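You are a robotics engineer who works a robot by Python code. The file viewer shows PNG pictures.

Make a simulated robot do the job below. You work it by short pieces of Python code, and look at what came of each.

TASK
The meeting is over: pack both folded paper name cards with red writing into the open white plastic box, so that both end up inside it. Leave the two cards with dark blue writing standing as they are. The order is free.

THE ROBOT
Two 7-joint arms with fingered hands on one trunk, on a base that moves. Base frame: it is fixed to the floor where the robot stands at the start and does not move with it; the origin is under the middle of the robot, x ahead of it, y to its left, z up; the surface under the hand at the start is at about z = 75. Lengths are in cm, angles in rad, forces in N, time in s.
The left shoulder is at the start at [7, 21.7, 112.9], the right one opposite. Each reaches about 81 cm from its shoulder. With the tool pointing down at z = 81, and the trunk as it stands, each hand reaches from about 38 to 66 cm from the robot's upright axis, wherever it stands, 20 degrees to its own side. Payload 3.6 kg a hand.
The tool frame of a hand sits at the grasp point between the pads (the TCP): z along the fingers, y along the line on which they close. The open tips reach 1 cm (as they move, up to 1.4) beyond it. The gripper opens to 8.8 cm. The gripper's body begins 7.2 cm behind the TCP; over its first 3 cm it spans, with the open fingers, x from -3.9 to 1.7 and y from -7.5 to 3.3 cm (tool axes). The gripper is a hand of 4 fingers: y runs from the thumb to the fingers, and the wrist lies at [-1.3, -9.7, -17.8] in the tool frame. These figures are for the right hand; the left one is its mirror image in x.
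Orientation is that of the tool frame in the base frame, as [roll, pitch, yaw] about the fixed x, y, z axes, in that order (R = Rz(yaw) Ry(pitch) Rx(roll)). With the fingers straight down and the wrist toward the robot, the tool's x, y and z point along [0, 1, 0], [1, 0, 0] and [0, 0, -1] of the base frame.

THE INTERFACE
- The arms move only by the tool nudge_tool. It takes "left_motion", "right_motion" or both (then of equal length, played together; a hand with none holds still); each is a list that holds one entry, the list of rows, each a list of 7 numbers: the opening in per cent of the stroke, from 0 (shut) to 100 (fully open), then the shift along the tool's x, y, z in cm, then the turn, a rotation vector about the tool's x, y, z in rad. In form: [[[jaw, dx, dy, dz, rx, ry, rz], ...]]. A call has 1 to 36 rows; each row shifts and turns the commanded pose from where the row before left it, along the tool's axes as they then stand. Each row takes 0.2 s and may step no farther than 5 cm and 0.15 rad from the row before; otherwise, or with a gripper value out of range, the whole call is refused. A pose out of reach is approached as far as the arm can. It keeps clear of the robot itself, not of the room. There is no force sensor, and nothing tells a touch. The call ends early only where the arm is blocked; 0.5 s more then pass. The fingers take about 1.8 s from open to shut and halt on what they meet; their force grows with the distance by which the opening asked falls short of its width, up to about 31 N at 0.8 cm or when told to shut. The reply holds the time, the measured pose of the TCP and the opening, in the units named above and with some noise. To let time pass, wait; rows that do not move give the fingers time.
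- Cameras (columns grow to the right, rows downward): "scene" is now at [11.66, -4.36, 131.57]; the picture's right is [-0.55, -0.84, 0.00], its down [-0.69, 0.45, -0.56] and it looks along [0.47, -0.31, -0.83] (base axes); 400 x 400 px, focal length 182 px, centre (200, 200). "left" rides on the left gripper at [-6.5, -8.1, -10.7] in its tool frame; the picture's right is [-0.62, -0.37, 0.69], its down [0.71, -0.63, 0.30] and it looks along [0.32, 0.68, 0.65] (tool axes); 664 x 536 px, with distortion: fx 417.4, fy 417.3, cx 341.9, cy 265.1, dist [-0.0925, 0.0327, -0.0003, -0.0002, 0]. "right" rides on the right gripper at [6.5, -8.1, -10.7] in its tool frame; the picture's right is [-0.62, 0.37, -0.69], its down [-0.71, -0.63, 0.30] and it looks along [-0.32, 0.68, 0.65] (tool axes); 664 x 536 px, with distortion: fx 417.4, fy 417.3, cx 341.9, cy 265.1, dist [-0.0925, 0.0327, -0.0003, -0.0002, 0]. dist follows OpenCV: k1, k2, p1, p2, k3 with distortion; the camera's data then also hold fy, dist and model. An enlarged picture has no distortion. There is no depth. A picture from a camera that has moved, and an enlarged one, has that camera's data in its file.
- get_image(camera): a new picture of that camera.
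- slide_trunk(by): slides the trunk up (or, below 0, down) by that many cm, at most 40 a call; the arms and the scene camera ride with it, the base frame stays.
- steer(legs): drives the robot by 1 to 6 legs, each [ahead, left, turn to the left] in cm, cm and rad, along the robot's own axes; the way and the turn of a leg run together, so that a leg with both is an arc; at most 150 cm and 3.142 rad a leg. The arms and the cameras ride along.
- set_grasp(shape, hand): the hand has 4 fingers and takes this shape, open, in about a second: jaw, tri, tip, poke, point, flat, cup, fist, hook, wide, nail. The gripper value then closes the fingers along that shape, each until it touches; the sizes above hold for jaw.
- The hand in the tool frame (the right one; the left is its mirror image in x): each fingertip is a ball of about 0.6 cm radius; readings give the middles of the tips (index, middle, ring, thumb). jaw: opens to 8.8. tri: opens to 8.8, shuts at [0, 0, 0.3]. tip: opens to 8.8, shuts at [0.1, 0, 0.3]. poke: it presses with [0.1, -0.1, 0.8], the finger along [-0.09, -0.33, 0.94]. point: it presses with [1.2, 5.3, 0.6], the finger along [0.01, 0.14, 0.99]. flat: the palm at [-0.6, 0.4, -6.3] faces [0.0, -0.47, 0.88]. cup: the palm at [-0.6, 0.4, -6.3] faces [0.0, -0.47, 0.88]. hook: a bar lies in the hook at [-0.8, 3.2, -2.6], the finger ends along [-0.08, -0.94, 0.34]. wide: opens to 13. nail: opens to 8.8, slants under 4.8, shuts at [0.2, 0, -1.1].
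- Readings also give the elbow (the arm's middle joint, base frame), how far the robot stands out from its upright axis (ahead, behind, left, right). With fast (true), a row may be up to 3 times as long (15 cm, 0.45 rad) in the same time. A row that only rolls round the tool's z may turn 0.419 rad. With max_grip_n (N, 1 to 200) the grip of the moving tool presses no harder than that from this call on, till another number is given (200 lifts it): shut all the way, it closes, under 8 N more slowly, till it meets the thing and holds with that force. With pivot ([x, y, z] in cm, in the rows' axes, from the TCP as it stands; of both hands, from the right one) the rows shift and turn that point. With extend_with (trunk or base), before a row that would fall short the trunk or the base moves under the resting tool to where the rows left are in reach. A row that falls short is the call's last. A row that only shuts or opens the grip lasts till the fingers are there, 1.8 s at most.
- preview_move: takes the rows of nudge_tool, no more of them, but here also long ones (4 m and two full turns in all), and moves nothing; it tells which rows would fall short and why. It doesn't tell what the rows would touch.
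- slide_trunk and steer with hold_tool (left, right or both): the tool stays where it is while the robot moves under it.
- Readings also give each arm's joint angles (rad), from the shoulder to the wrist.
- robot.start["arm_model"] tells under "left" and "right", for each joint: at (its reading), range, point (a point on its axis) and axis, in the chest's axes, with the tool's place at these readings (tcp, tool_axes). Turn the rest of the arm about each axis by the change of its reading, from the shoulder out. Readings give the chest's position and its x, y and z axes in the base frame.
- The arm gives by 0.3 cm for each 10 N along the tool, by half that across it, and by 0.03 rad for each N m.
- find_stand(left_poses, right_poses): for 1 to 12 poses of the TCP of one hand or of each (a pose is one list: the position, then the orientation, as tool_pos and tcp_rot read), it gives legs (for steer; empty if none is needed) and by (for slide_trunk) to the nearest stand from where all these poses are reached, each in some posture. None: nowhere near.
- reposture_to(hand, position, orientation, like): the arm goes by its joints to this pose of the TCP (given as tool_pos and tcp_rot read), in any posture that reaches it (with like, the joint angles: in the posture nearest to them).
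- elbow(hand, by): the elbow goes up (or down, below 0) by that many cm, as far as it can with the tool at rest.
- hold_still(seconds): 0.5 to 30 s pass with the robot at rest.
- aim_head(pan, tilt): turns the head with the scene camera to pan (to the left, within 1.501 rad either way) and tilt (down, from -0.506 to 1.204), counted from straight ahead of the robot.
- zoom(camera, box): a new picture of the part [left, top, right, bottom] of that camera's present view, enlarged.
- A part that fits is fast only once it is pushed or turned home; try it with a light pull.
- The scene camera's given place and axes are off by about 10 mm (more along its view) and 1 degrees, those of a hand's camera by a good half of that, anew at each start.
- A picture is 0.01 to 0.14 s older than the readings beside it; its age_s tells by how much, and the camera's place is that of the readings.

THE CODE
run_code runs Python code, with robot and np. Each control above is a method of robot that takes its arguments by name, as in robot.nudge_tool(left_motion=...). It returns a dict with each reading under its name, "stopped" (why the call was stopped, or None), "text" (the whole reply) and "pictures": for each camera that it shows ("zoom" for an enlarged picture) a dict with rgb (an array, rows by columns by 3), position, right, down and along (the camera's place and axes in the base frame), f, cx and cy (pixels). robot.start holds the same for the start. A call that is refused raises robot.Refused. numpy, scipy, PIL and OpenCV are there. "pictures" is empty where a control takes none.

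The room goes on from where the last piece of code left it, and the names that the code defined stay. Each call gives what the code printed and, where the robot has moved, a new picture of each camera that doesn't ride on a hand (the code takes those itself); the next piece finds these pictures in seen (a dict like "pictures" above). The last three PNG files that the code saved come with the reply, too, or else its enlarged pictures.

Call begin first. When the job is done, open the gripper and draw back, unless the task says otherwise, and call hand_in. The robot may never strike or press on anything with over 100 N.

Request:
begin()

```text
The code runs in /workdir/runs/start0.
time: 0.0
left_tool_pos: [56.22, -8.4, 125.7]
left_tcp_rot: [-3.14, 0.0, 1.57]
left_width: 8.76
left_shape: jaw
left_fingertips: [[-0.49, 4.93, 0.22], [0.91, 5.0, 0.27], [2.36, 4.98, -0.02], [0.05, -5.01, 0.09]]
left_joint angles: [2.185, -0.105, -1.478, 0.78, -1.66, 1.616, -2.26]
left_elbow: [29.15, 15.96, 128.69]
right_tool_pos: [31.69, -42.77, 108.36]
right_tcp_rot: [3.141, -0.002, 1.573]
right_width: 8.75
right_shape: jaw
right_fingertips: [[0.56, 4.92, 0.2], [-0.86, 4.99, 0.3], [-2.37, 4.98, 0.05], [-0.06, -5.03, 0.07]]
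right_joint angles: [-0.168, 0.918, 1.119, 2.304, 1.358, -1.991, 0.14]
right_elbow: [5.85, -45.29, 98.58]
trunk travel left (down, up): [-61.9, 32.1]
robot x, y, heading: [-0.14, 0.17, 0.001]
stands out: [62.6, 32.6, 37.3, 52.1]
chest position: [-0.05, -0.08, 112.91]
chest axes: [[1.0, 0.0, 0.0], [0.0, 1.0, 0.0], [0.0, 0.0, 1.0]]
head pan, tilt: [-0.579, 0.977]
at 0 s; pictures: scene
```

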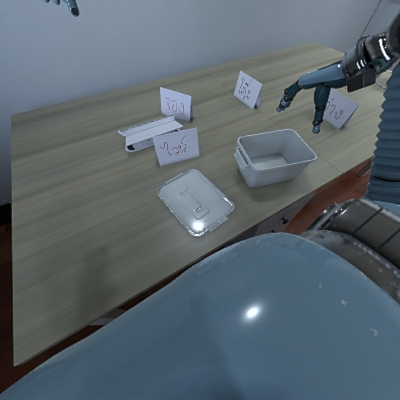

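```python
from PIL import Image
import json
print({k:v for k,v in robot.start.items() if k not in ('pictures','text')})
def save(p,name,scale=1):
    im=Image.fromarray(p['rgb'])
    if scale!=1: im=im.resize((int(im.width*scale),int(im.height*scale)),Image.LANCZOS)
    im.save(name)
def info(p): return {k:(v if k!='rgb' else v.shape) for k,v in p.items()}
r=robot.zoom(camera='scene',box=[100,50,380,250])
z0=r['pictures']['zoom'];print(info(z0));save(z0,'z0.png')
r=robot.get_image(camera='left');pl=r['pictures']['left'];save(pl,'l.png');print(info(pl))
r=robot.get_image(camera='right');pr=r['pictures']['right'];save(pr,'r.png');print(info(pr))
```

```text
{'stopped': None, 'time': 0.0, 'left_tool_pos': [56.22, -8.4, 125.7], 'left_tcp_rot': [-3.14, 0.0, 1.57], 'left_width': 8.76, 'left_shape': 'jaw', 'left_fingertips': [[-0.49, 4.93, 0.22], [0.91, 5.0, 0.27], [2.36, 4.98, -0.02], [0.05, -5.01, 0.09]], 'left_joint angles': [2.185, -0.105, -1.478, 0.78, -1.66, 1.616, -2.26], 'left_elbow': [29.15, 15.96, 128.69], 'right_tool_pos': [31.69, -42.77, 108.36], 'right_tcp_rot': [3.141, -0.002, 1.573], 'right_width': 8.75, 'right_shape': 'jaw', 'right_fingertips': [[0.56, 4.92, 0.2], [-0.86, 4.99, 0.3], [-2.37, 4.98, 0.05], [-0.06, -5.03, 0.07]], 'right_joint angles': [-0.168, 0.918, 1.119, 2.304, 1.358, -1.991, 0.14], 'right_elbow': [5.85, -45.29, 98.58], 'trunk travel left (down, up)': [-61.9, 32.1], 'robot x, y, heading': [-0.14, 0.17, 0.001], 'stands out': [62.6, 32.6, 37.3, 52.1], 'chest position': [-0.05, -0.08, 112.91], 'chest axes': [[1.0, 0.0, 0.0], [0.0, 1.0, 0.0], [0.0, 0.0, 1.0]], 'head pan, tilt': [-0.579, 0.977], 'arm_model': {'left': {'at': [2.18568, -0.10489, -1.47864, 0.77981, -1.66033, 1.61635, -2.2602], 'range': [[-1.15192, 2.96706], [-0.40143, 2.56563], [-2.56563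, 2.56563], [0.03491, 2.51327], [-2.86234, 2.86234], [-2.00713, 2.00713], [-3.00197, 3.00197]], 'point': [[7.0, 14.92, 0.0], [7.0, 21.72, 0.0], [13.76, 20.85, 4.77], [29.12, 15.93, 15.95], [36.03, 9.81, 21.42], [46.58, -7.11, 30.6], [49.89, -7.11, 26.21]], 'axis': [[0.0, -1.0, 0.0], [-0.5769, 0.0, 0.8168], [-0.8124, 0.1046, -0.5737], [0.5665, -0.0916, -0.8189], [-0.4804, 0.7707, -0.4185], [0.6162, 0.6362, 0.4643], [-0.6017, -0.0003, 0.7988]], 'slides': [False, False, False, False, False, False, False], 'tcp': [56.26, -8.36, 12.82], 'tool_axes': [[-0.0003, 1.0, 0.0001], [1.0, 0.0003, -0.0002], [-0.0002, 0.0001, -1.0]]}, 'right': {'at': [-0.16755, 0.91839, 1.11893, 2.30471, 1.35787, -1.9916, 0.13928], 'range': [[-1.15192, 2.96706], [-0.40143, 2.56563], [-2.56563, 2.56563], [0.03491, 2.51327], [-2.86234, 2.86234], [-2.00713, 2.00713], [-3.00197, 3.00197]], 'point': [[7.0, -14.92, 0.0], [7.0, -21.72, 0.0], [6.16, -28.33, -4.98], [5.8, -45.34, -14.75], [11.57, -46.82, -5.82], [22.02, -44.04, 13.28], [25.33, -44.04, 8.89]], 'axis': [[0.0, -1.0, 0.0], [-0.986, 0.0, 0.1668], [-0.1013, -0.7946, -0.5986], [-0.8292, -0.2651, 0.4922], [0.4761, 0.1266, 0.8702], [0.1112, -0.9903, 0.0832], [0.6017, 0.0004, -0.7987]], 'slides': [False, False, False, False, False, False, False], 'tcp': [31.71, -42.77, -4.51], 'tool_axes': [[-0.0002, 1.0, 0.0003], [1.0, 0.0002, -0.0001], [-0.0001, 0.0003, -1.0]]}}}
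{'position': array([ 11.66,  -4.36, 131.57]), 'right': array([-0.5474, -0.8369,  0.    ]), 'down': array([-0.6934,  0.4536, -0.5599]), 'along': array([ 0.4686, -0.3065, -0.8286]), 'f': 259.2, 'cx': 142.9, 'cy': 271.4, 'age_s': 0.032, 'rgb': (400, 400, 3)}
{'position': array([ 48.1 , -14.89, 136.35]), 'right': array([-0.368 , -0.6202, -0.6928]), 'down': array([-0.6285,  0.715 , -0.3063]), 'along': array([ 0.6852,  0.3227, -0.6529]), 'f': 417.4, 'cx': 341.9, 'cy': 265.1, 'fy': 417.3, 'dist': array([-0.0925,  0.0327, -0.0003, -0.0002,  0.    ]), 'model': 'radial', 'age_s': 0.019, 'rgb': (536, 664, 3)}
{'position': array([ 23.54, -36.36, 119.09]), 'right': array([ 0.3685, -0.6201,  0.6927]), 'down': array([-0.6295, -0.7147, -0.3049]), 'along': array([ 0.6841, -0.3237, -0.6536]), 'f': 417.4, 'cx': 341.9, 'cy': 265.1, 'fy': 417.3, 'dist': array([-0.0925,  0.0327, -0.0003, -0.0002,  0.    ]), 'model': 'radial', 'age_s': 0.036, 'rgb': (536, 664, 3)}
at 0 s; pictures: z0.png, l.png, r.png
```

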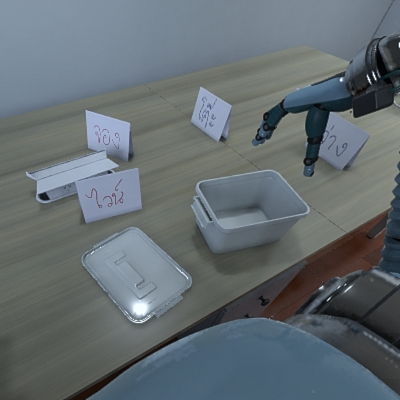

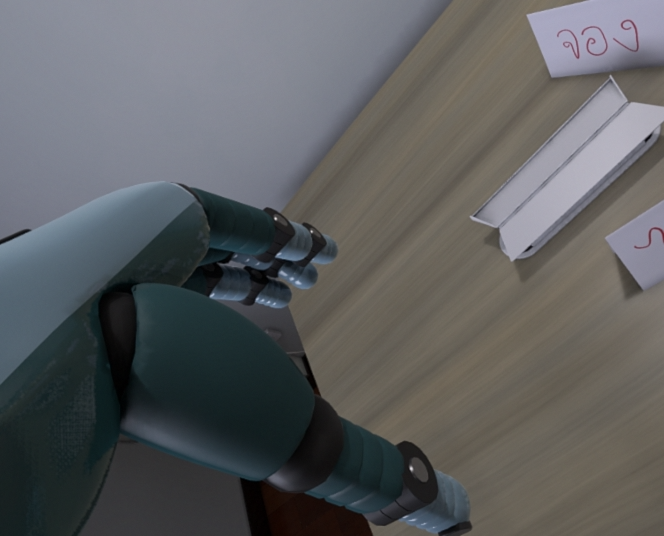

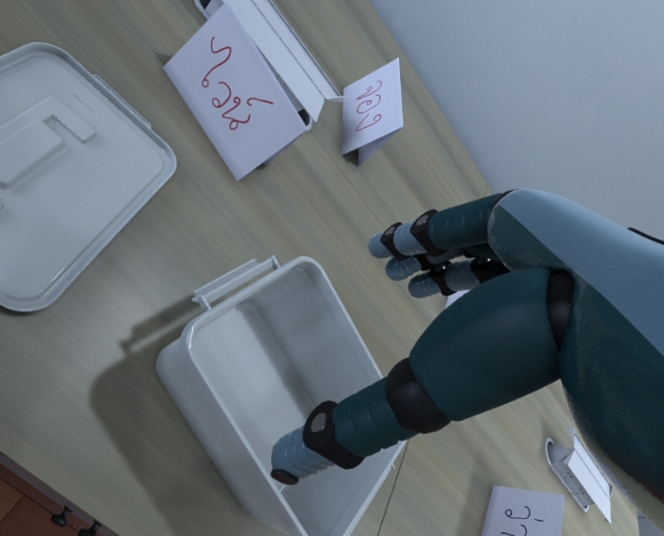

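```python
ps=robot.get_image(camera='scene')['pictures']['scene']
za=robot.zoom(camera='scene',box=[135,75,215,175])['pictures']['zoom'];save(za,'za.png',2);print(info(za))
zb=robot.zoom(camera='scene',box=[225,60,365,200])['pictures']['zoom'];save(zb,'zb.png',2);print(info(zb))
zc=robot.zoom(camera='right',box=[140,0,420,220])['pictures']['zoom'];save(zc,'zc.png',1.5);print(info(zc))
```

```text
{'position': array([ 11.66,  -4.36, 131.57]), 'right': array([-0.5474, -0.8369,  0.    ]), 'down': array([-0.6934,  0.4536, -0.5599]), 'along': array([ 0.4686, -0.3065, -0.8286]), 'f': 725.8, 'cx': 300.0, 'cy': 500.0, 'age_s': 0.032, 'rgb': (400, 400, 3)}
{'position': array([ 11.66,  -4.36, 131.57]), 'right': array([-0.5474, -0.8369,  0.    ]), 'down': array([-0.6934,  0.4536, -0.5599]), 'along': array([ 0.4686, -0.3065, -0.8286]), 'f': 518.4, 'cx': -71.4, 'cy': 400.0, 'age_s': 0.032, 'rgb': (400, 400, 3)}
{'position': array([ 23.54, -36.36, 119.09]), 'right': array([ 0.3685, -0.6201,  0.6927]), 'down': array([-0.6295, -0.7147, -0.3049]), 'along': array([ 0.6841, -0.3237, -0.6536]), 'f': 945.4, 'cx': 480.3, 'cy': 634.7, 'age_s': 0.036, 'rgb': (536, 664, 3)}
at 0 s; pictures: za.png, zb.png, zc.png
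```

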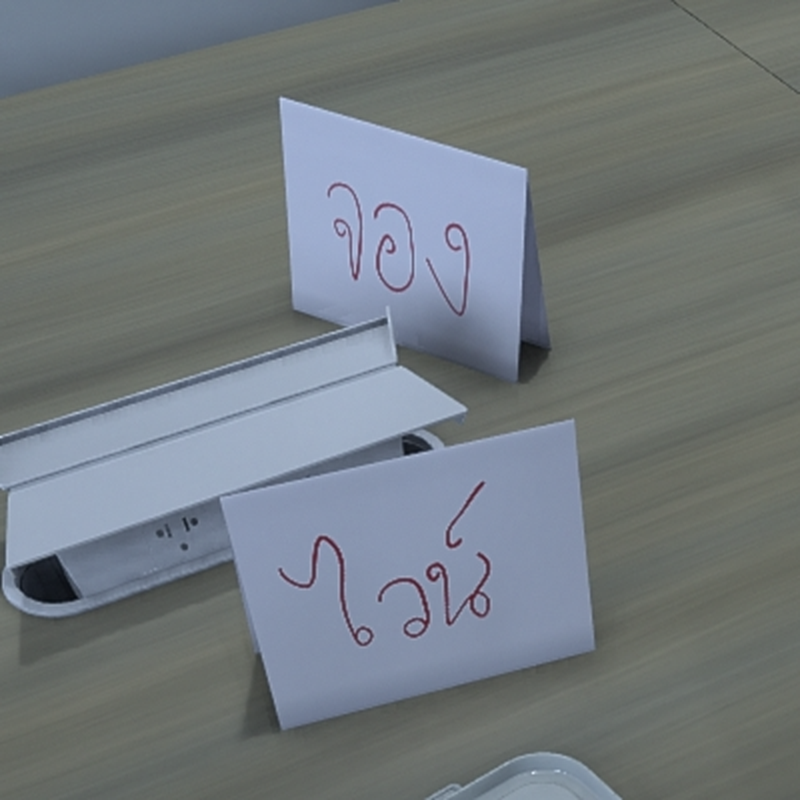

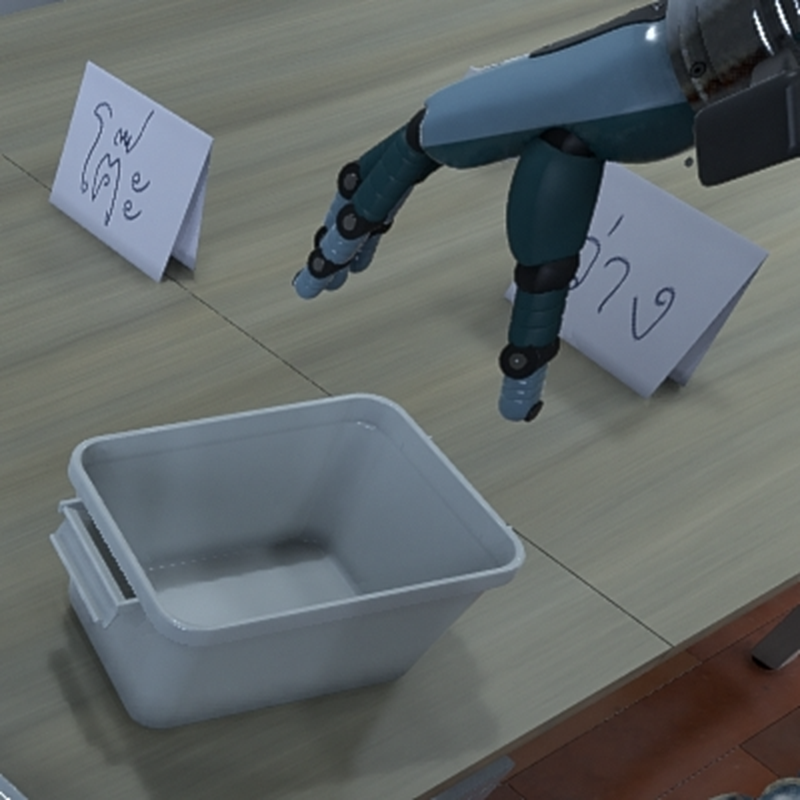

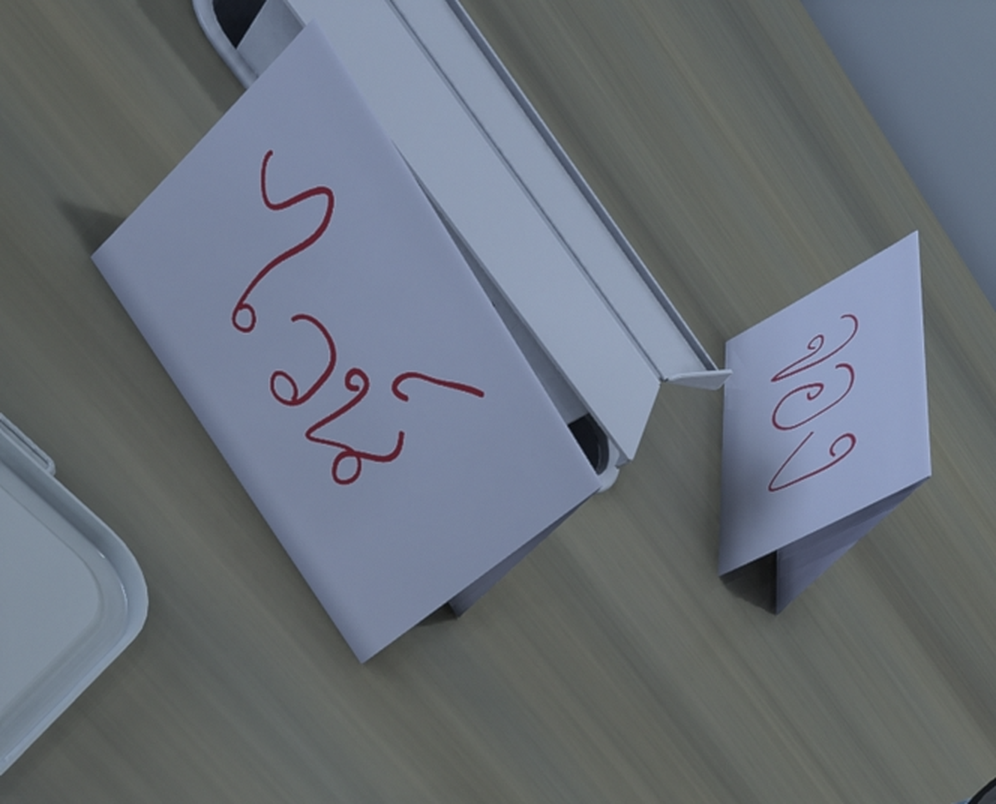

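```python
import cv2
from scipy.spatial.transform import Rotation as Rot
np.set_printoptions(precision=2,suppress=True)
def ray(p,u,v,s=1):
    u=(u+0.5)/s-0.5 if s!=1 else u; v=(v+0.5)/s-0.5 if s!=1 else v
    fy=p.get('fy',p['f'])
    if 'dist' in p:
        K=np.array([[p['f'],0,p['cx']],[0,fy,p['cy']],[0,0,1]])
        x,y=cv2.undistortPoints(np.array([[[u,v]]],float),K,np.array(p['dist'],float))[0,0]
    else: x,y=(u-p['cx'])/p['f'],(v-p['cy'])/fy
    d=np.array(p['along'])+x*np.array(p['right'])+y*np.array(p['down'])
    return np.array(p['position'],float),d/np.linalg.norm(d)
def onz(r,z): o,d=r; return o+d*(z-o[2])/d[2]
def tri(*rs):
    A=np.zeros((3,3));b=np.zeros(3)
    for o,d in rs:
        M=np.eye(3)-np.outer(d,d);A+=M;b+=M@o
    x=np.linalg.solve(A,b)
    return x,[round(float(np.linalg.norm(np.cross(x-o,d))),2) for o,d in rs]
def proj(p,X):
    X=np.atleast_2d(X)-np.array(p['position'])
    c=np.stack([X@p['right'],X@p['down'],X@p['along']],1)
    x,y=c[:,0]/c[:,2],c[:,1]/c[:,2]
    if 'dist' in p:
        k1,k2,p1,p2,k3=p['dist'];r2=x*x+y*y;f=1+k1*r2+k2*r2*r2
        x,y=x*f+2*p1*x*y+p2*(r2+2*x*x),y*f+p1*(r2+2*y*y)+2*p2*x*y
    return np.stack([p['f']*x+p['cx'],p.get('fy',p['f'])*y+p['cy']],1)
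pts={'A_TL':((221,496),(313,21)),'A_TR':((574,420),(598,489)),'A_BL':((281,730),(92,258)),'A_BR':((594,649),(363,662)),
'B_TL':((280,97),(918,231)),'B_TR':((527,169),(931,476)),'B_BL':((293,309),(726,341)),'B_BR':((517,382),(720,576)),'B_bBR':((550,348),(778,614))}
for k,(a,c) in pts.items():
    r1=ray(za,*a,2);r2=ray(zc,*c,1.5)
    print(k,*tri(r1,r2),onz(r1,75),onz(r2,75))
print(onz(ray(zc,459,617,1.5),75), onz(ray(za,257,652,2),75))
print('left cam')
for k,uv in {'B_TL':(527,14),'B_BL':(551,78),'A_TL':(606,237),'A_BL':(642,290)}.items():
    print(k,*tri(ray(pl,*uv),ray(za,*pts[k][0],2),ray(zc,*pts[k][1],1.5)))
for uv in [(75,450),(370,397),(522,545),(190,635)]:
    print([onz(ray(zb,*uv,2),z) for z in (83,85,87)])
for uv in [(183,330),(310,258)]:
    print([onz(ray(pr,*uv),z) for z in (83,85,87)])
for uv in [(145,725),(400,680),(50,203),(160,281),(195,272),(650,398),(685,385),(675,645),(800,575),(400,800)]:
    print(uv,onz(ray(zb,*uv,2),75))
```

```text
A_TL [ 70.   -21.14  88.36] [0.13, 0.13] [ 87.74 -26.25  75.  ] [ 90.54 -14.47  75.  ]
A_TR [ 65.77 -38.14  88.58] [0.24, 0.24] [ 82.37 -48.57  75.  ] [ 85.15 -38.98  75.  ]
A_BL [ 67.38 -20.35  75.79] [0.28, 0.28] [ 67.76 -20.51  75.  ] [ 68.58 -20.    75.  ]
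A_BR [ 63.3  -37.52  76.18] [0.42, 0.42] [ 63.82 -38.04  75.  ] [ 64.99 -37.57  75.  ]
B_TL [101.14 -39.77  89.51] [0.01, 0.01] [131.97 -51.97  75.  ] [139.27 -41.45  75.  ]
B_TR [ 85.83 -47.85  89.55] [0.13, 0.13] [111.18 -62.72  75.  ] [116.95 -53.62  75.  ]
B_BL [100.2  -37.78  77.33] [0.12, 0.12] [103.77 -39.12  75.  ] [104.73 -37.88  75.  ]
B_BR [ 85.12 -46.03  77.36] [0.22, 0.22] [ 87.93 -47.66  75.  ] [ 89.01 -46.65  75.  ]
B_bBR [ 86.97 -49.66  77.51] [0.24, 0.24] [ 90.04 -51.55  75.  ] [ 91.26 -50.58  75.  ]
[ 71.09 -38.86  75.  ] [ 73.97 -22.07  75.  ]
left cam
B_TL [102.94 -40.09  88.88] [0.29, 0.4, 0.24]
B_BL [101.9  -37.97  76.45] [0.31, 0.46, 0.16]
A_TL [ 69.75 -21.02  88.47] [0.26, 0.08, 0.27]
A_BL [ 66.97 -20.19  76.08] [0.37, 0.2, 0.46]
[array([ 56.35, -52.62,  83.  ]), array([ 54.51, -50.63,  85.  ]), array([ 52.67, -48.65,  87.  ])]
[array([ 48.88, -75.66,  83.  ]), array([ 47.35, -72.73,  85.  ]), array([ 45.81, -69.79,  87.  ])]
[array([ 31.97, -71.49,  83.  ]), array([ 31.13, -68.72,  85.  ]), array([ 30.29, -65.96,  87.  ])]
[array([ 38.19, -46.88,  83.  ]), array([ 37.1 , -45.13,  85.  ]), array([ 36.01, -43.38,  87.  ])]
[array([ 40.  , -43.69,  83.  ]), array([ 39.09, -43.28,  85.  ]), array([ 38.18, -42.88,  87.  ])]
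[array([ 57.84, -49.95,  83.  ]), array([ 55.94, -49.2 ,  85.  ]), array([ 54.04, -48.44,  87.  ])]
(145, 725) [ 38.04 -45.39  75.  ]
(400, 680) [ 31.14 -63.41  75.  ]
(50, 203) [ 97.38 -85.22  75.  ]
(160, 281) [ 79.42 -84.64  75.  ]
(195, 272) [ 78.72 -88.71  75.  ]
(650, 398) [  41.23 -108.21   75.  ]
(685, 385) [  40.65 -112.6    75.  ]
(675, 645) [ 22.38 -82.93  75.  ]
(800, 575) [ 21.42 -97.66  75.  ]
(400, 800) [ 24.13 -55.2   75.  ]
at 0 s; pictures: none, as the robot has not moved
```

```python
for uv in [(12,115),(14,365),(320,42),(150,290)]:
    print(uv,onz(ray(ps,*uv),75))
ims=[]
for pan,tilt in [(0,0.6),(0.9,0.9),(-1.2,0.8),(0,1.2)]:
    r=robot.aim_head(pan=pan,tilt=tilt)
    p=r['pictures'].get('scene') or robot.get_image(camera='scene')['pictures']['scene']
    ims.append(p);print(info(p))
Image.fromarray(np.vstack([np.hstack([ims[0]['rgb'],ims[1]['rgb']]),np.hstack([ims[2]['rgb'],ims[3]['rgb']])])).resize((1200,1200),Image.LANCZOS).save('look.png')
print(r['text'])
```

```text
(12, 115) [147.53  30.39  75.  ]
(14, 365) [28.54 36.39 75.  ]
(320, 42) [ 129.43 -212.39   75.  ]
(150, 290) [25.75  3.26 75.  ]
{'position': array([ 15.1 ,  -0.01, 135.  ]), 'right': array([-0., -1.,  0.]), 'down': array([-0.57,  0.  , -0.82]), 'along': array([ 0.82, -0.  , -0.57]), 'f': 181.5, 'cx': 200.0, 'cy': 200.0, 'age_s': 0.015, 'rgb': (400, 400, 3)}
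{'position': array([ 10.28,   6.66, 132.21]), 'right': array([ 0.78, -0.62, -0.  ]), 'down': array([-0.49, -0.61, -0.62]), 'along': array([ 0.39,  0.49, -0.78]), 'f': 181.5, 'cx': 200.0, 'cy': 200.0, 'age_s': 0.041, 'rgb': (400, 400, 3)}
{'position': array([  8.29,  -8.51, 133.1 ]), 'right': array([-0.93, -0.36,  0.  ]), 'down': array([-0.26,  0.67, -0.7 ]), 'along': array([ 0.25, -0.65, -0.72]), 'f': 181.5, 'cx': 200.0, 'cy': 200.0, 'age_s': 0.03, 'rgb': (400, 400, 3)}
{'position': array([ 11.14,  -0.01, 130.  ]), 'right': array([-0., -1.,  0.]), 'down': array([-0.93,  0.  , -0.36]), 'along': array([ 0.36, -0.  , -0.93]), 'f': 181.5, 'cx': 200.0, 'cy': 200.0, 'age_s': 0.022, 'rgb': (400, 400, 3)}
time: 7.2
left_tool_pos: [56.22, -8.4, 125.7]
left_tcp_rot: [-3.14, 0.0, 1.57]
left_width: 8.76
left_shape: jaw
left_fingertips: [[-0.49, 4.93, 0.22], [0.91, 5.0, 0.27], [2.36, 4.98, -0.02], [0.05, -5.01, 0.09]]
left_joint angles: [2.185, -0.105, -1.478, 0.78, -1.66, 1.616, -2.26]
left_elbow: [29.15, 15.96, 128.69]
right_tool_pos: [31.69, -42.77, 108.36]
right_tcp_rot: [3.141, -0.002, 1.573]
right_width: 8.75
right_shape: jaw
right_fingertips: [[0.56, 4.92, 0.2], [-0.86, 4.99, 0.3], [-2.37, 4.98, 0.05], [-0.06, -5.03, 0.07]]
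right_joint angles: [-0.168, 0.918, 1.119, 2.304, 1.358, -1.991, 0.14]
right_elbow: [5.85, -45.29, 98.58]
trunk travel left (down, up): [-61.9, 32.1]
robot x, y, heading: [-0.14, 0.17, 0.001]
stands out: [62.7, 32.6, 37.3, 52.1]
chest position: [-0.05, -0.08, 112.91]
chest axes: [[1.0, 0.0, 0.0], [0.0, 1.0, 0.0], [0.0, 0.0, 1.0]]
head pan, tilt: [0.0, 1.199]
at 7 s; pictures: scene, look.png
```

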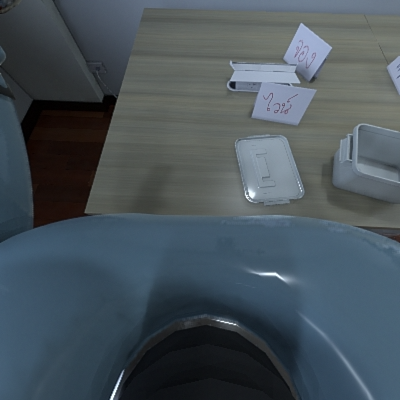

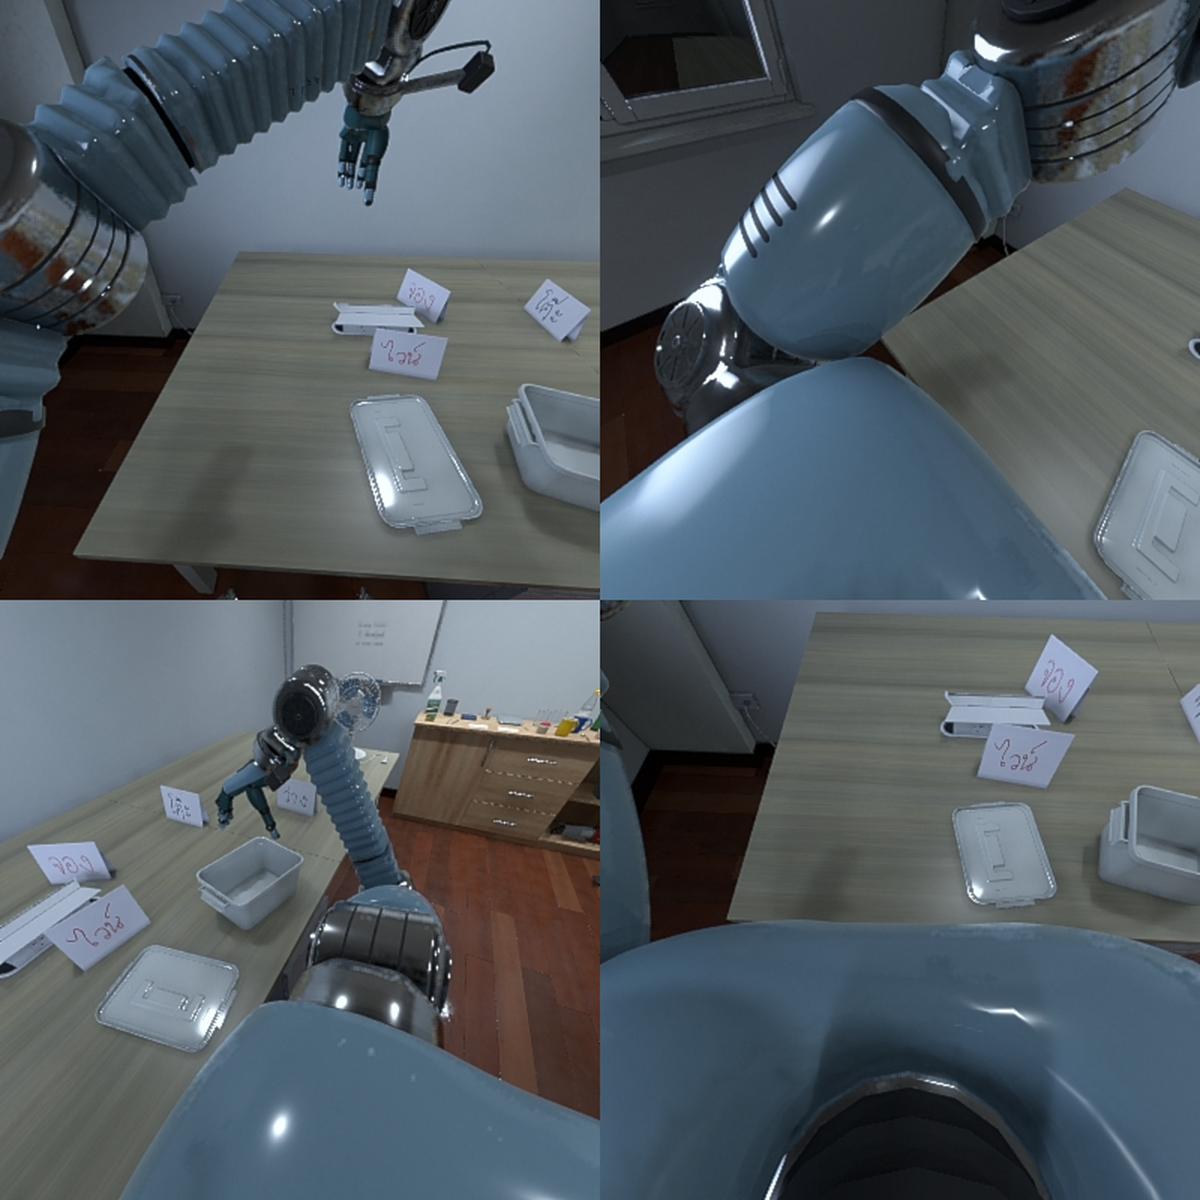

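```python
r=robot.aim_head(pan=-0.2,tilt=0.7)
p1=robot.get_image(camera='scene')['pictures']['scene'];save(p1,'s1.png',2)
z=robot.zoom(camera='scene',box=[0,240,400,400])['pictures']['zoom'];save(z,'z1.png',2.5)
z=robot.zoom(camera='right',box=[0,400,170,536])['pictures']['zoom'];save(z,'z2.png',1)
def rpy(R): return Rot.from_matrix(R).as_euler('xyz')
def Rm(e): return Rot.from_euler('xyz',e).as_matrix()
Rdown=np.array([[0,1,0],[1,0,0],[0,0,-1.]]).T
for pos in ([68,-29.5,86],[90,-45.5,86],[42,-58,90]):
  for pitch in (0,0.5,1.0):
    R=Rot.from_rotvec([0,-pitch,0]).as_matrix()@Rdown
    try:
        r=robot.find_stand(right_poses=[list(pos)+list(rpy(R))]);print(pos,pitch,r['text'][:300])
    except Exception as e: print(e)
```

```text
[68, -29.5, 86] 0 legs: [[7.5, 0.0, 0.0]]
by: 0.0
[68, -29.5, 86] 0.5 legs: []
by: 0.0
[68, -29.5, 86] 1.0 legs: []
by: -10.0
[90, -45.5, 86] 0 legs: None
by: None
[90, -45.5, 86] 0.5 legs: [[7.5, -22.5, 0.0], [0.0, 0.0, 0.262]]
by: -10.0
[90, -45.5, 86] 1.0 legs: [[7.5, -22.5, 0.0], [0.0, 0.0, 0.262]]
by: -20.0
[42, -58, 90] 0 legs: []
by: 0.0
[42, -58, 90] 0.5 legs: []
by: 0.0
[42, -58, 90] 1.0 legs: []
by: 0.0
at 9 s; pictures: scene, s1.png, z1.png, z2.png
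```

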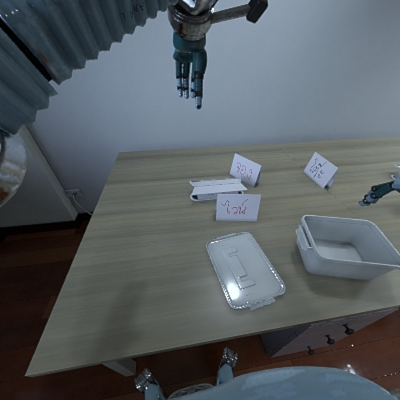

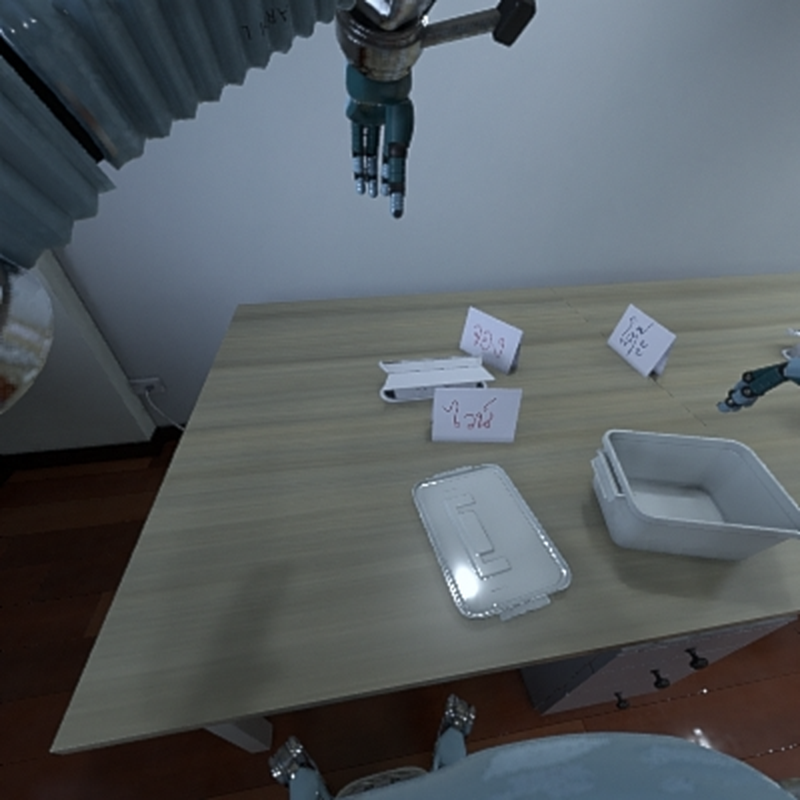

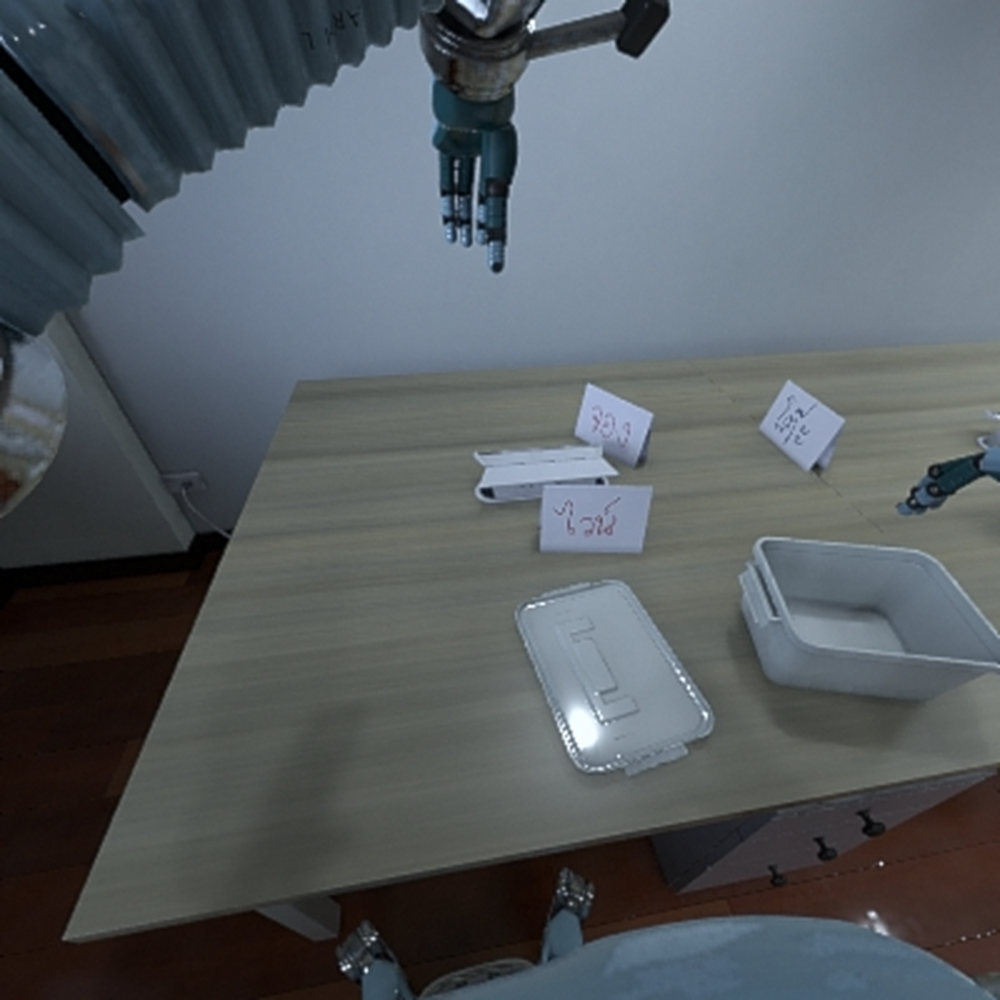

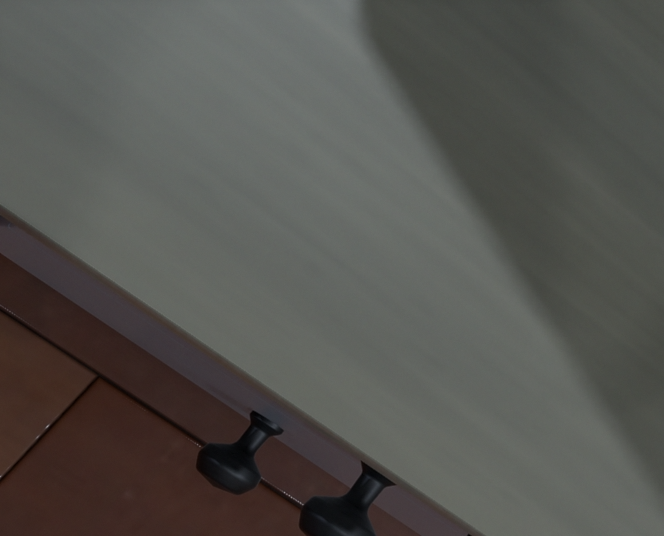

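```python
for n,uv,zz in [('caster R',(458,712),6),('caster L',(290,760),6),('drawer front left bottom',(542,714),0),('drawer side bottom',(524,675),0),('leg',(268,750),0),('tbl corner',(53,751),75),('edge',(520,667),75),('edge',(799,613),75),('far',(238,305),75),('far',(799,272),75)]:
    print(n,onz(ray(p1,*uv,2),zz))
r=robot.aim_head(pan=-0.6,tilt=0.75)
p2=robot.get_image(camera='scene')['pictures']['scene'];save(p2,'s2.png',2.5)
r=robot.aim_head(pan=0.0,tilt=0.45)
p3=robot.get_image(camera='scene')['pictures']['scene'];save(p3,'s3.png',2.5)
```

```text
caster R [ 31.86 -21.35   6.  ]
caster L [31.36 23.03  6.  ]
drawer front left bottom [ 27.55 -45.42   0.  ]
drawer side bottom [ 36.94 -44.52   0.  ]
leg [35.27 30.02  0.  ]
tbl corner [28.55 36.92 75.  ]
edge [ 25.29 -20.55  75.  ]
edge [ 23.26 -64.24  75.  ]
far [148.36  31.88  75.  ]
far [ 133.95 -203.16   75.  ]
at 11 s; pictures: scene, s2.png, s3.png
```

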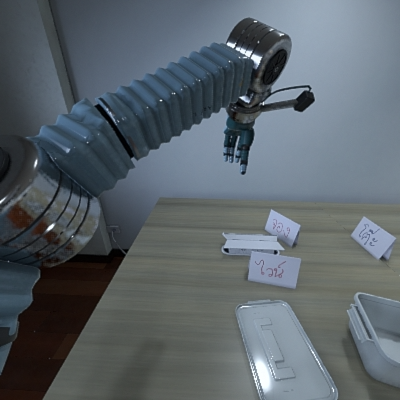

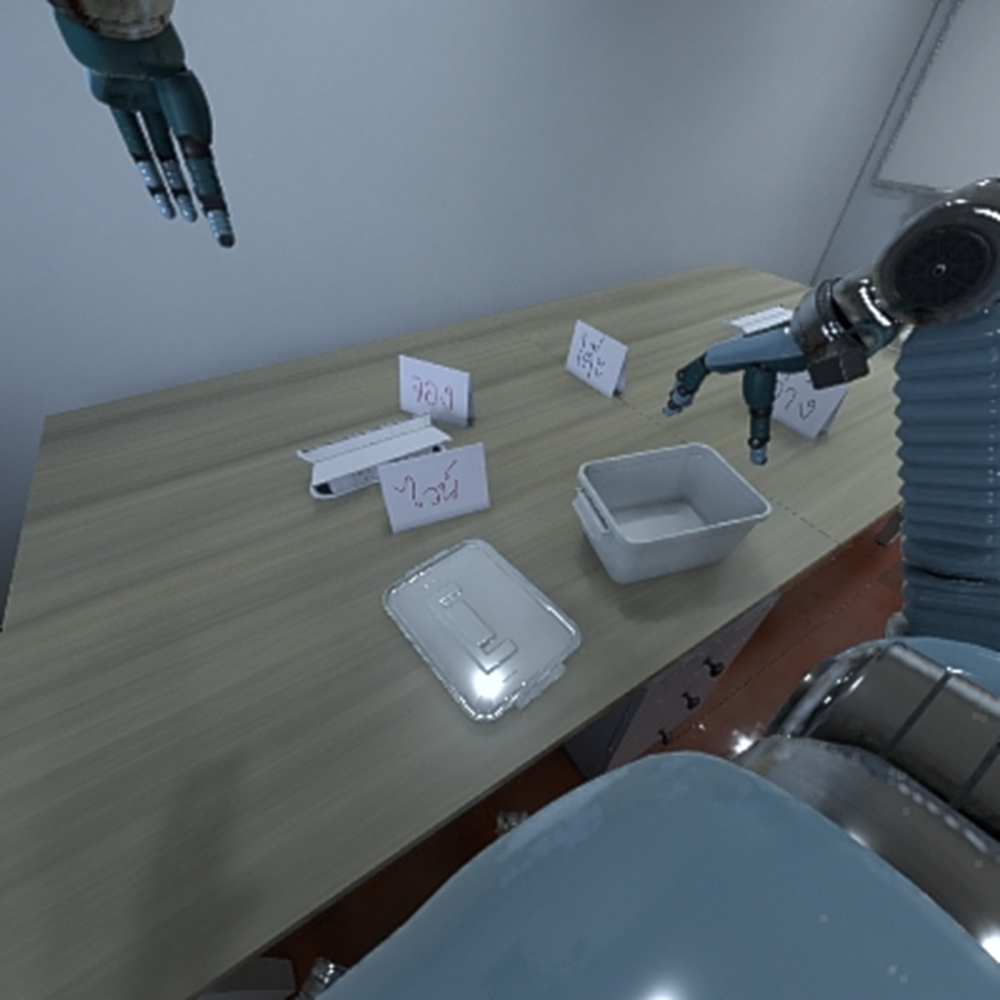

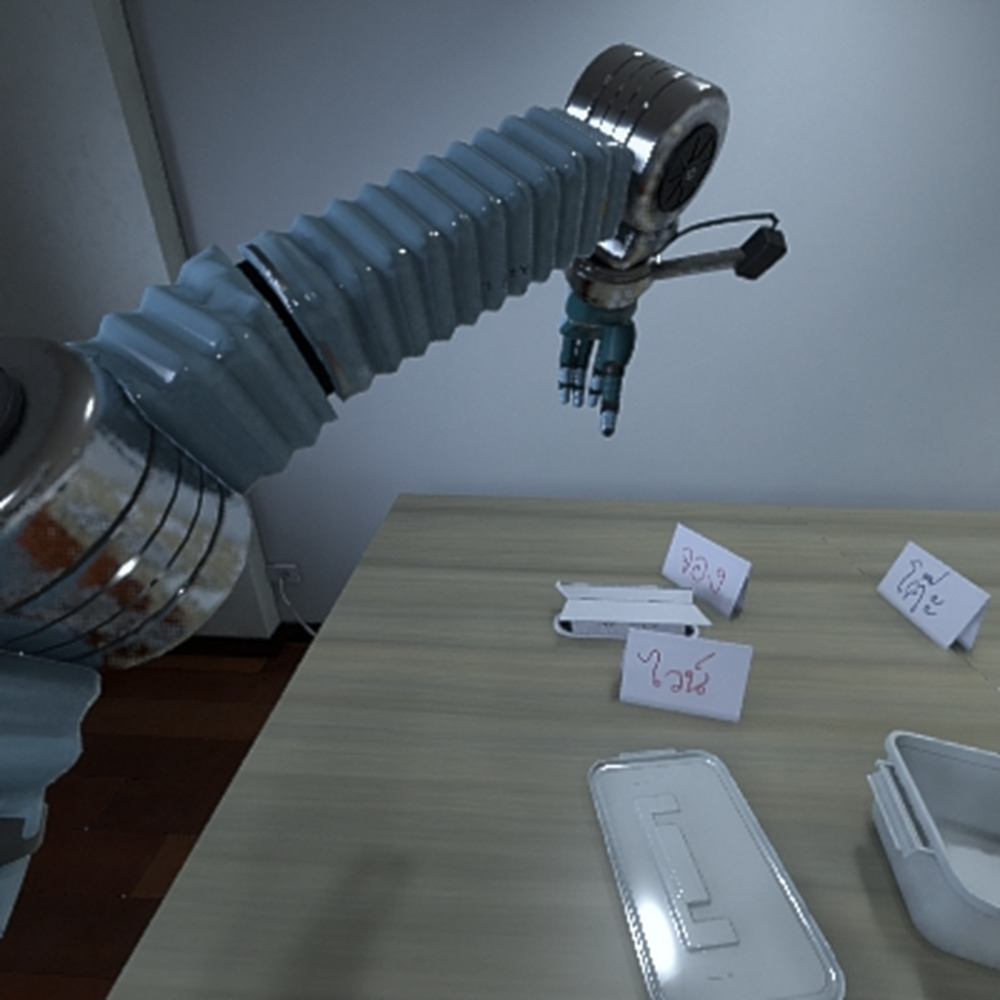

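```python
last={}
def upd(r):
    global last
    if 'right_tool_pos' in r: last=r
    return r
upd(r)
def cur(h): return np.array(last[h+'_tool_pos'],float),Rm(last[h+'_tcp_rot'])
JAW={'left':100,'right':100}
def mkrows(p0,R0,wps,jaw,step=3.0,rstep=0.1):
    rows=[]
    for p1,R1 in wps:
        p1=np.array(p1,float)
        rv=Rot.from_matrix(R0.T@R1).as_rotvec()
        n=max(1,int(np.ceil(max(np.linalg.norm(p1-p0)/step,np.linalg.norm(rv)/rstep))))
        R=R0.copy()
        for i in range(n):
            d=R.T@((p1-p0)/n)
            rows.append([float(jaw)]+[float(x) for x in d]+[float(x) for x in rv/n])
            R=R@Rot.from_rotvec(rv/n).as_matrix()
        p0,R0=p1,R1
    return rows
def prev(h,wps,jaw=None):
    p0,R0=cur(h)
    rows=mkrows(p0,R0,wps,JAW[h] if jaw is None else jaw,step=8,rstep=0.3)
    r=robot.preview_move(**{h+'_motion':[rows]})
    return r['text']
def go(h,wps,jaw=None,step=3.0,rstep=0.1,**kw):
    if jaw is not None: JAW[h]=jaw
    p0,R0=cur(h)
    rows=mkrows(p0,R0,wps,JAW[h],step,rstep)
    for i in range(0,len(rows),36):
        r=upd(robot.nudge_tool(**{h+'_motion':[rows[i:i+36]]},**kw))
        if r['stopped']: print('STOPPED',r['stopped']);break
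    p,R=cur(h)
    print(h,'at',p,'err',p-np.array(wps[-1][0]),'rot err %.3f'%np.linalg.norm(Rot.from_matrix(R.T@wps[-1][1]).as_rotvec()),'w',last[h+'_width'],'elbow',last[h+'_elbow'],'q',last[h+'_joint angles'],'chest',last['chest position'])
    return r
CAM={'right':(np.array([6.5,-8.1,-10.7]),np.array([[-0.62,0.37,-0.69],[-0.71,-0.63,0.30],[-0.32,0.68,0.65]])),
     'left':(np.array([-6.5,-8.1,-10.7]),np.array([[-0.62,-0.37,0.69],[0.71,-0.63,0.30],[0.32,0.68,0.65]]))}
def lookpose(h,C,T,uv=None,Rref=None):
    if uv is None: uv=(200,240) if h=='right' else (480,240)
    if Rref is None: Rref=Rdown
    c,A=CAM[h]
    d=A[2]+A[0]*(uv[0]-342)/417+A[1]*(uv[1]-265)/417;d/=np.linalg.norm(d)
    a=Rref@d;b=np.array(T,float)-C;b/=np.linalg.norm(b)
    ax=np.cross(a,b);s=np.linalg.norm(ax)
    R=Rot.from_rotvec(ax/s*np.arctan2(s,a@b)).as_matrix()@Rref
    return np.array(C)-R@c,R
def snap(c,name=None,scale=1):
    p=robot.get_image(camera=c)['pictures'][c]
    if name: save(p,name,scale)
    return p
def zm(c,box,name=None,scale=1):
    p=robot.zoom(camera=c,box=box)['pictures']['zoom']
    if name: save(p,name,scale)
    return p
P=lookpose('right',[35,-60,122],[42,-58,80]);print(P)
print(prev('right',[P]))
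```

```text
(array([ 37.94, -64.99, 108.26]), array([[-0.01,  0.91, -0.42],
       [ 0.99,  0.06,  0.09],
       [ 0.11, -0.42, -0.9 ]]))
every row is in reach
right fingertips at the last pose, as now bent (base frame): [[42.3, -64.2, 106.1], [42.3, -65.6, 105.9], [42.5, -67.0, 106.0], [33.3, -65.3, 110.3]]
at 11 s; pictures: scene
```

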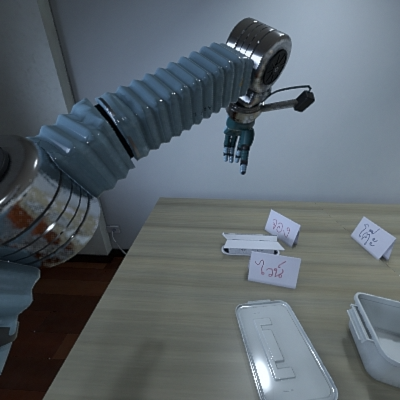

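```python
r=go('right',[P])
b1=snap('right','b1.png',1.6)
upd(robot.aim_head(pan=-0.6,tilt=0.75))
```

```text
right at [ 37.85 -65.03 108.23] err [-0.09 -0.04 -0.03] rot err 0.006 w 8.75 elbow [13.04, -48.04, 118.91] q [-0.586, 1.794, 0.841, 0.812, 1.756, -1.759, -0.562] chest [-0.08, -0.1, 112.91]
at 15 s; pictures: scene, b1.png
```

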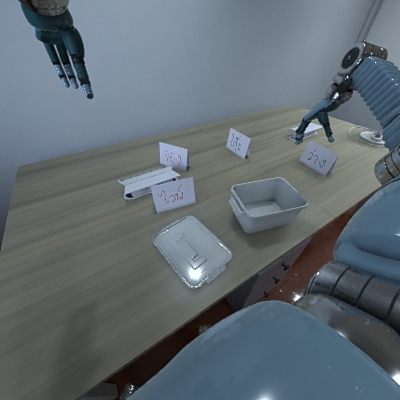

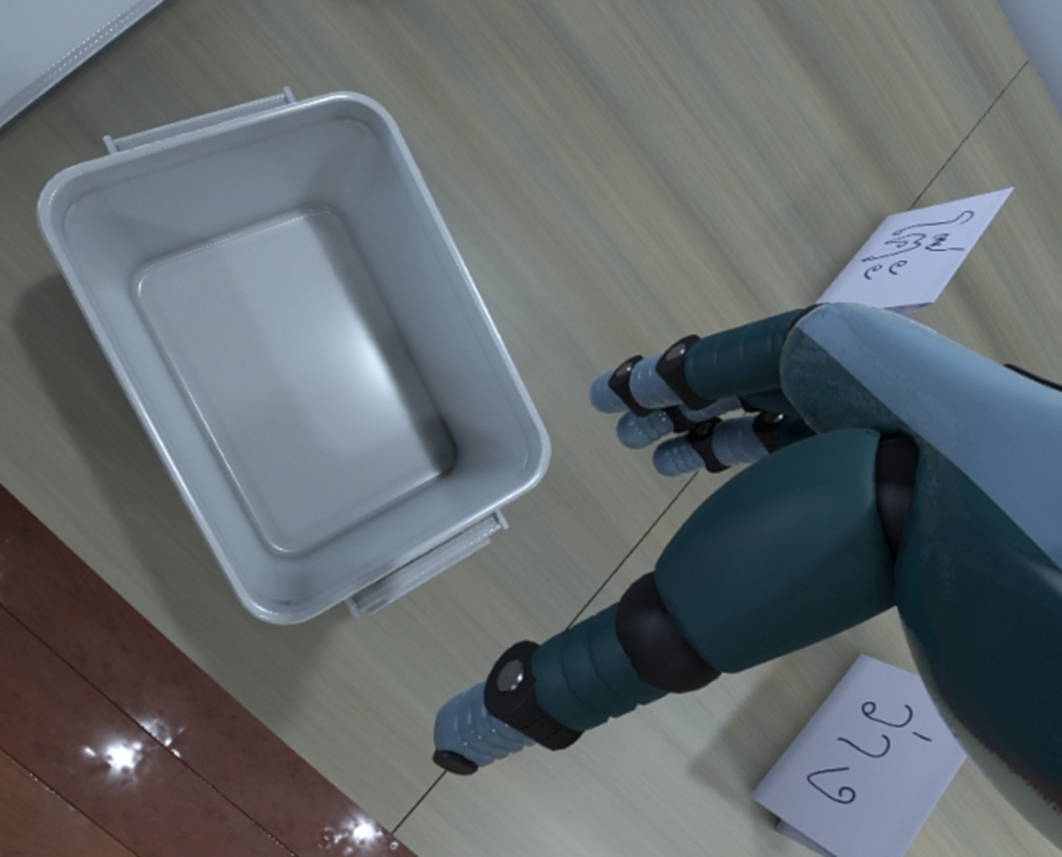

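```python
print(tri(ray(pr,194,298),ray(b1,107,138,1.6)))
print(tri(ray(pr,275,257),ray(b1,287,89,1.6)))
print(tri(ray(pr,275,257),ray(b1,287,89,1.6),ray(zb,61,502,2)))
# outer rim outline from b1, reproject in others for several heights
rim=[(39,200),(50,178),(75,163),(200,127),(335,92),(365,95),(388,112),(470,275),(548,435),(550,460),(535,487),(420,555),(300,620),(270,624),(243,605),(140,415),(42,225)]
from PIL import ImageDraw
out=[]
for p,s,crop in [(pr,2,(280,460,900,1072)),(zb,2,(0,300,620,800))]:
    im=Image.fromarray(p['rgb']).resize((p['rgb'].shape[1]*s,p['rgb'].shape[0]*s),Image.LANCZOS);d=ImageDraw.Draw(im)
    for zz,col in [(85,'red'),(87,'lime'),(89,'blue')]:
        X=np.array([onz(ray(b1,*uv,1.6),zz) for uv in rim])
        q=proj(p,X)*s
        d.line([tuple(a) for a in q]+[tuple(q[0])],fill=col)
    out.append(im.crop(crop))
W=Image.new('RGB',(1240,612));W.paste(out[0],(0,0));W.paste(out[1],(620,0));W.save('o.png')
```

```text
(array([ 42.02, -42.15,  85.1 ]), [0.07, 0.07])
(array([ 50.84, -45.47,  86.36]), [0.16, 0.16])
(array([ 50.62, -45.5 ,  86.13]), [0.46, 0.15, 0.6])
at 15 s; pictures: o.png
```

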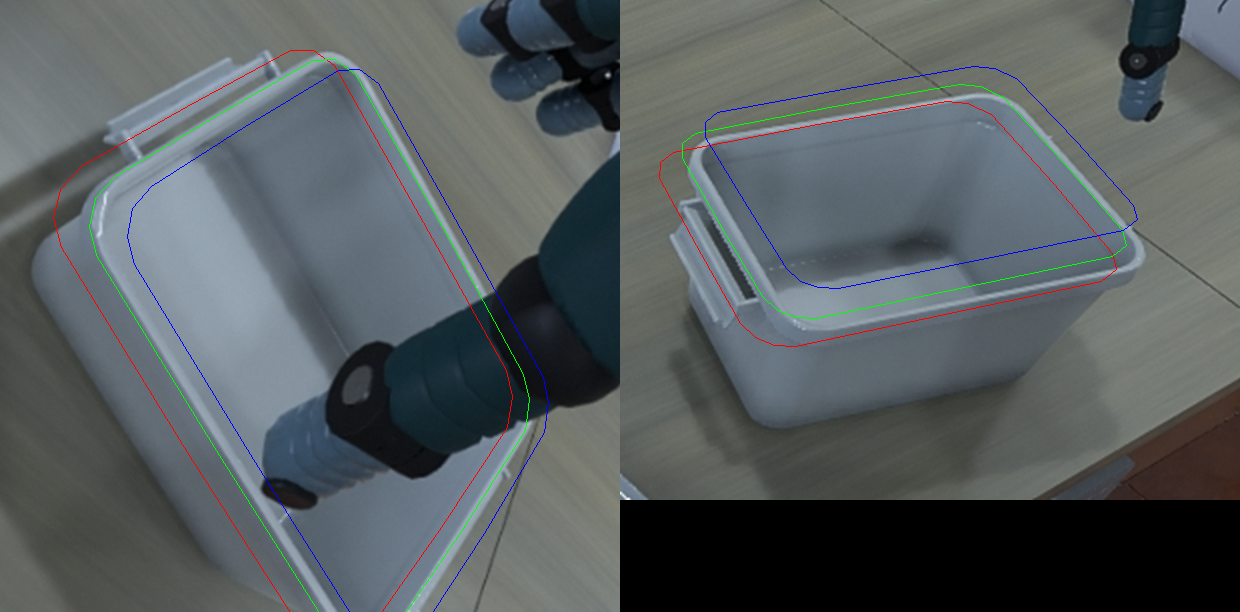

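```python
def rect(X):
    (cx,cy),(w,h),a=cv2.minAreaRect(np.array(X)[:,:2].astype(np.float32));return np.round([cx,cy,w,h,a],2)
print('outer',rect([onz(ray(b1,*uv,1.6),86.8) for uv in rim]))
inner=[(50,205),(60,185),(80,174),(200,138),(335,101),(362,104),(380,120),(460,278),(538,438),(539,460),(527,480),(415,546),(298,611),(272,615),(250,600),(147,413),(52,225)]
print('inner',rect([onz(ray(b1,*uv,1.6),86.8) for uv in inner]))
flo=[(133,287),(145,266),(225,235),(312,205),(335,212),(395,320),(456,448),(448,472),(370,515),(290,557),(265,548),(195,415)]
print('floor',rect([onz(ray(b1,*uv,1.6),75.4) for uv in flo]))
AM=robot.start['arm_model']
def fk(h,q):
    m=AM[h];T=np.eye(4);pts=[];axs=[]
    for i in range(7):
        a=np.array(m['axis'][i]);a=a/np.linalg.norm(a);p=np.array(m['point'][i])
        pts.append(T[:3,:3]@p+T[:3,3]);axs.append(T[:3,:3]@a)
        R=Rot.from_rotvec(a*(q[i]-m['at'][i])).as_matrix()
        M=np.eye(4);M[:3,:3]=R;M[:3,3]=p-R@p;T=T@M
    return T[:3,:3]@np.array(m['tcp'])+T[:3,3],T[:3,:3]@np.array(m['tool_axes']).T,np.array(pts),np.array(axs)
p,R,pts_,axs=fk('right',last['right_joint angles']);print(p+last['chest position'],cur('right')[0],R-cur('right')[1],pts_+last['chest position'])
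```

```text
outer [ 42.37 -56.81  24.59  18.3   71.97]
inner [ 42.21 -56.75  23.5   17.34  71.99]
floor [ 42.41 -56.67  21.05  14.6   71.71]
[ 37.87 -65.11 108.24] [ 37.89 -65.   108.22] [[ 0. -0. -0.]
 [-0.  0.  0.]
 [ 0. -0.  0.]] [[  6.98 -14.99 112.91]
 [  6.98 -21.79 112.91]
 [  7.99 -29.91 114.43]
 [ 13.14 -48.36 118.67]
 [ 19.52 -56.46 121.66]
 [ 36.6  -68.59 128.19]
 [ 37.75 -67.99 122.85]]
at 15 s; pictures: none, as the robot has not moved
```

```python
print(onz(ray(ims[1],20,240),0),onz(ray(ims[1],60,215),0))
Rz=lambda a: Rot.from_rotvec([0,0,a]).as_matrix()
P1=([48,25,120],Rdown)
print(prev('left',[P1]))
P2=lookpose('left',[32,52,108],[10,0,72],Rref=Rz(-1.9)@Rdown);print(P2)
print(prev('left',[P1,P2]))
```

```text
[-61.41 145.81   0.  ] [-30.78 151.83   0.  ]
every row is in reach
left fingertips at the last pose, as now bent (base frame): [[52.9, 24.5, 119.8], [53.0, 25.9, 119.7], [53.0, 27.3, 120.0], [43.0, 25.0, 119.9]]
(array([ 32.52,  38.91, 100.88]), array([[ 0.9 , -0.37, -0.22],
       [-0.42, -0.84, -0.33],
       [-0.07,  0.39, -0.92]]))
left hand would fall short: row 8, 9, 10, 11, 12 (row 8: joint 7 at its end (1 is at the shoulder); short by 3.9 cm and 0.297 rad; another posture of the arm reaches the last pose; with extend_with the robot looks for a place from which the rows are in reach)
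left fingertips at the last pose, as now bent (base frame): [[30.2, 34.9, 102.6], [31.4, 34.2, 102.5], [32.8, 33.7, 102.6], [34.3, 43.1, 98.8]]
at 15 s; pictures: scene
```

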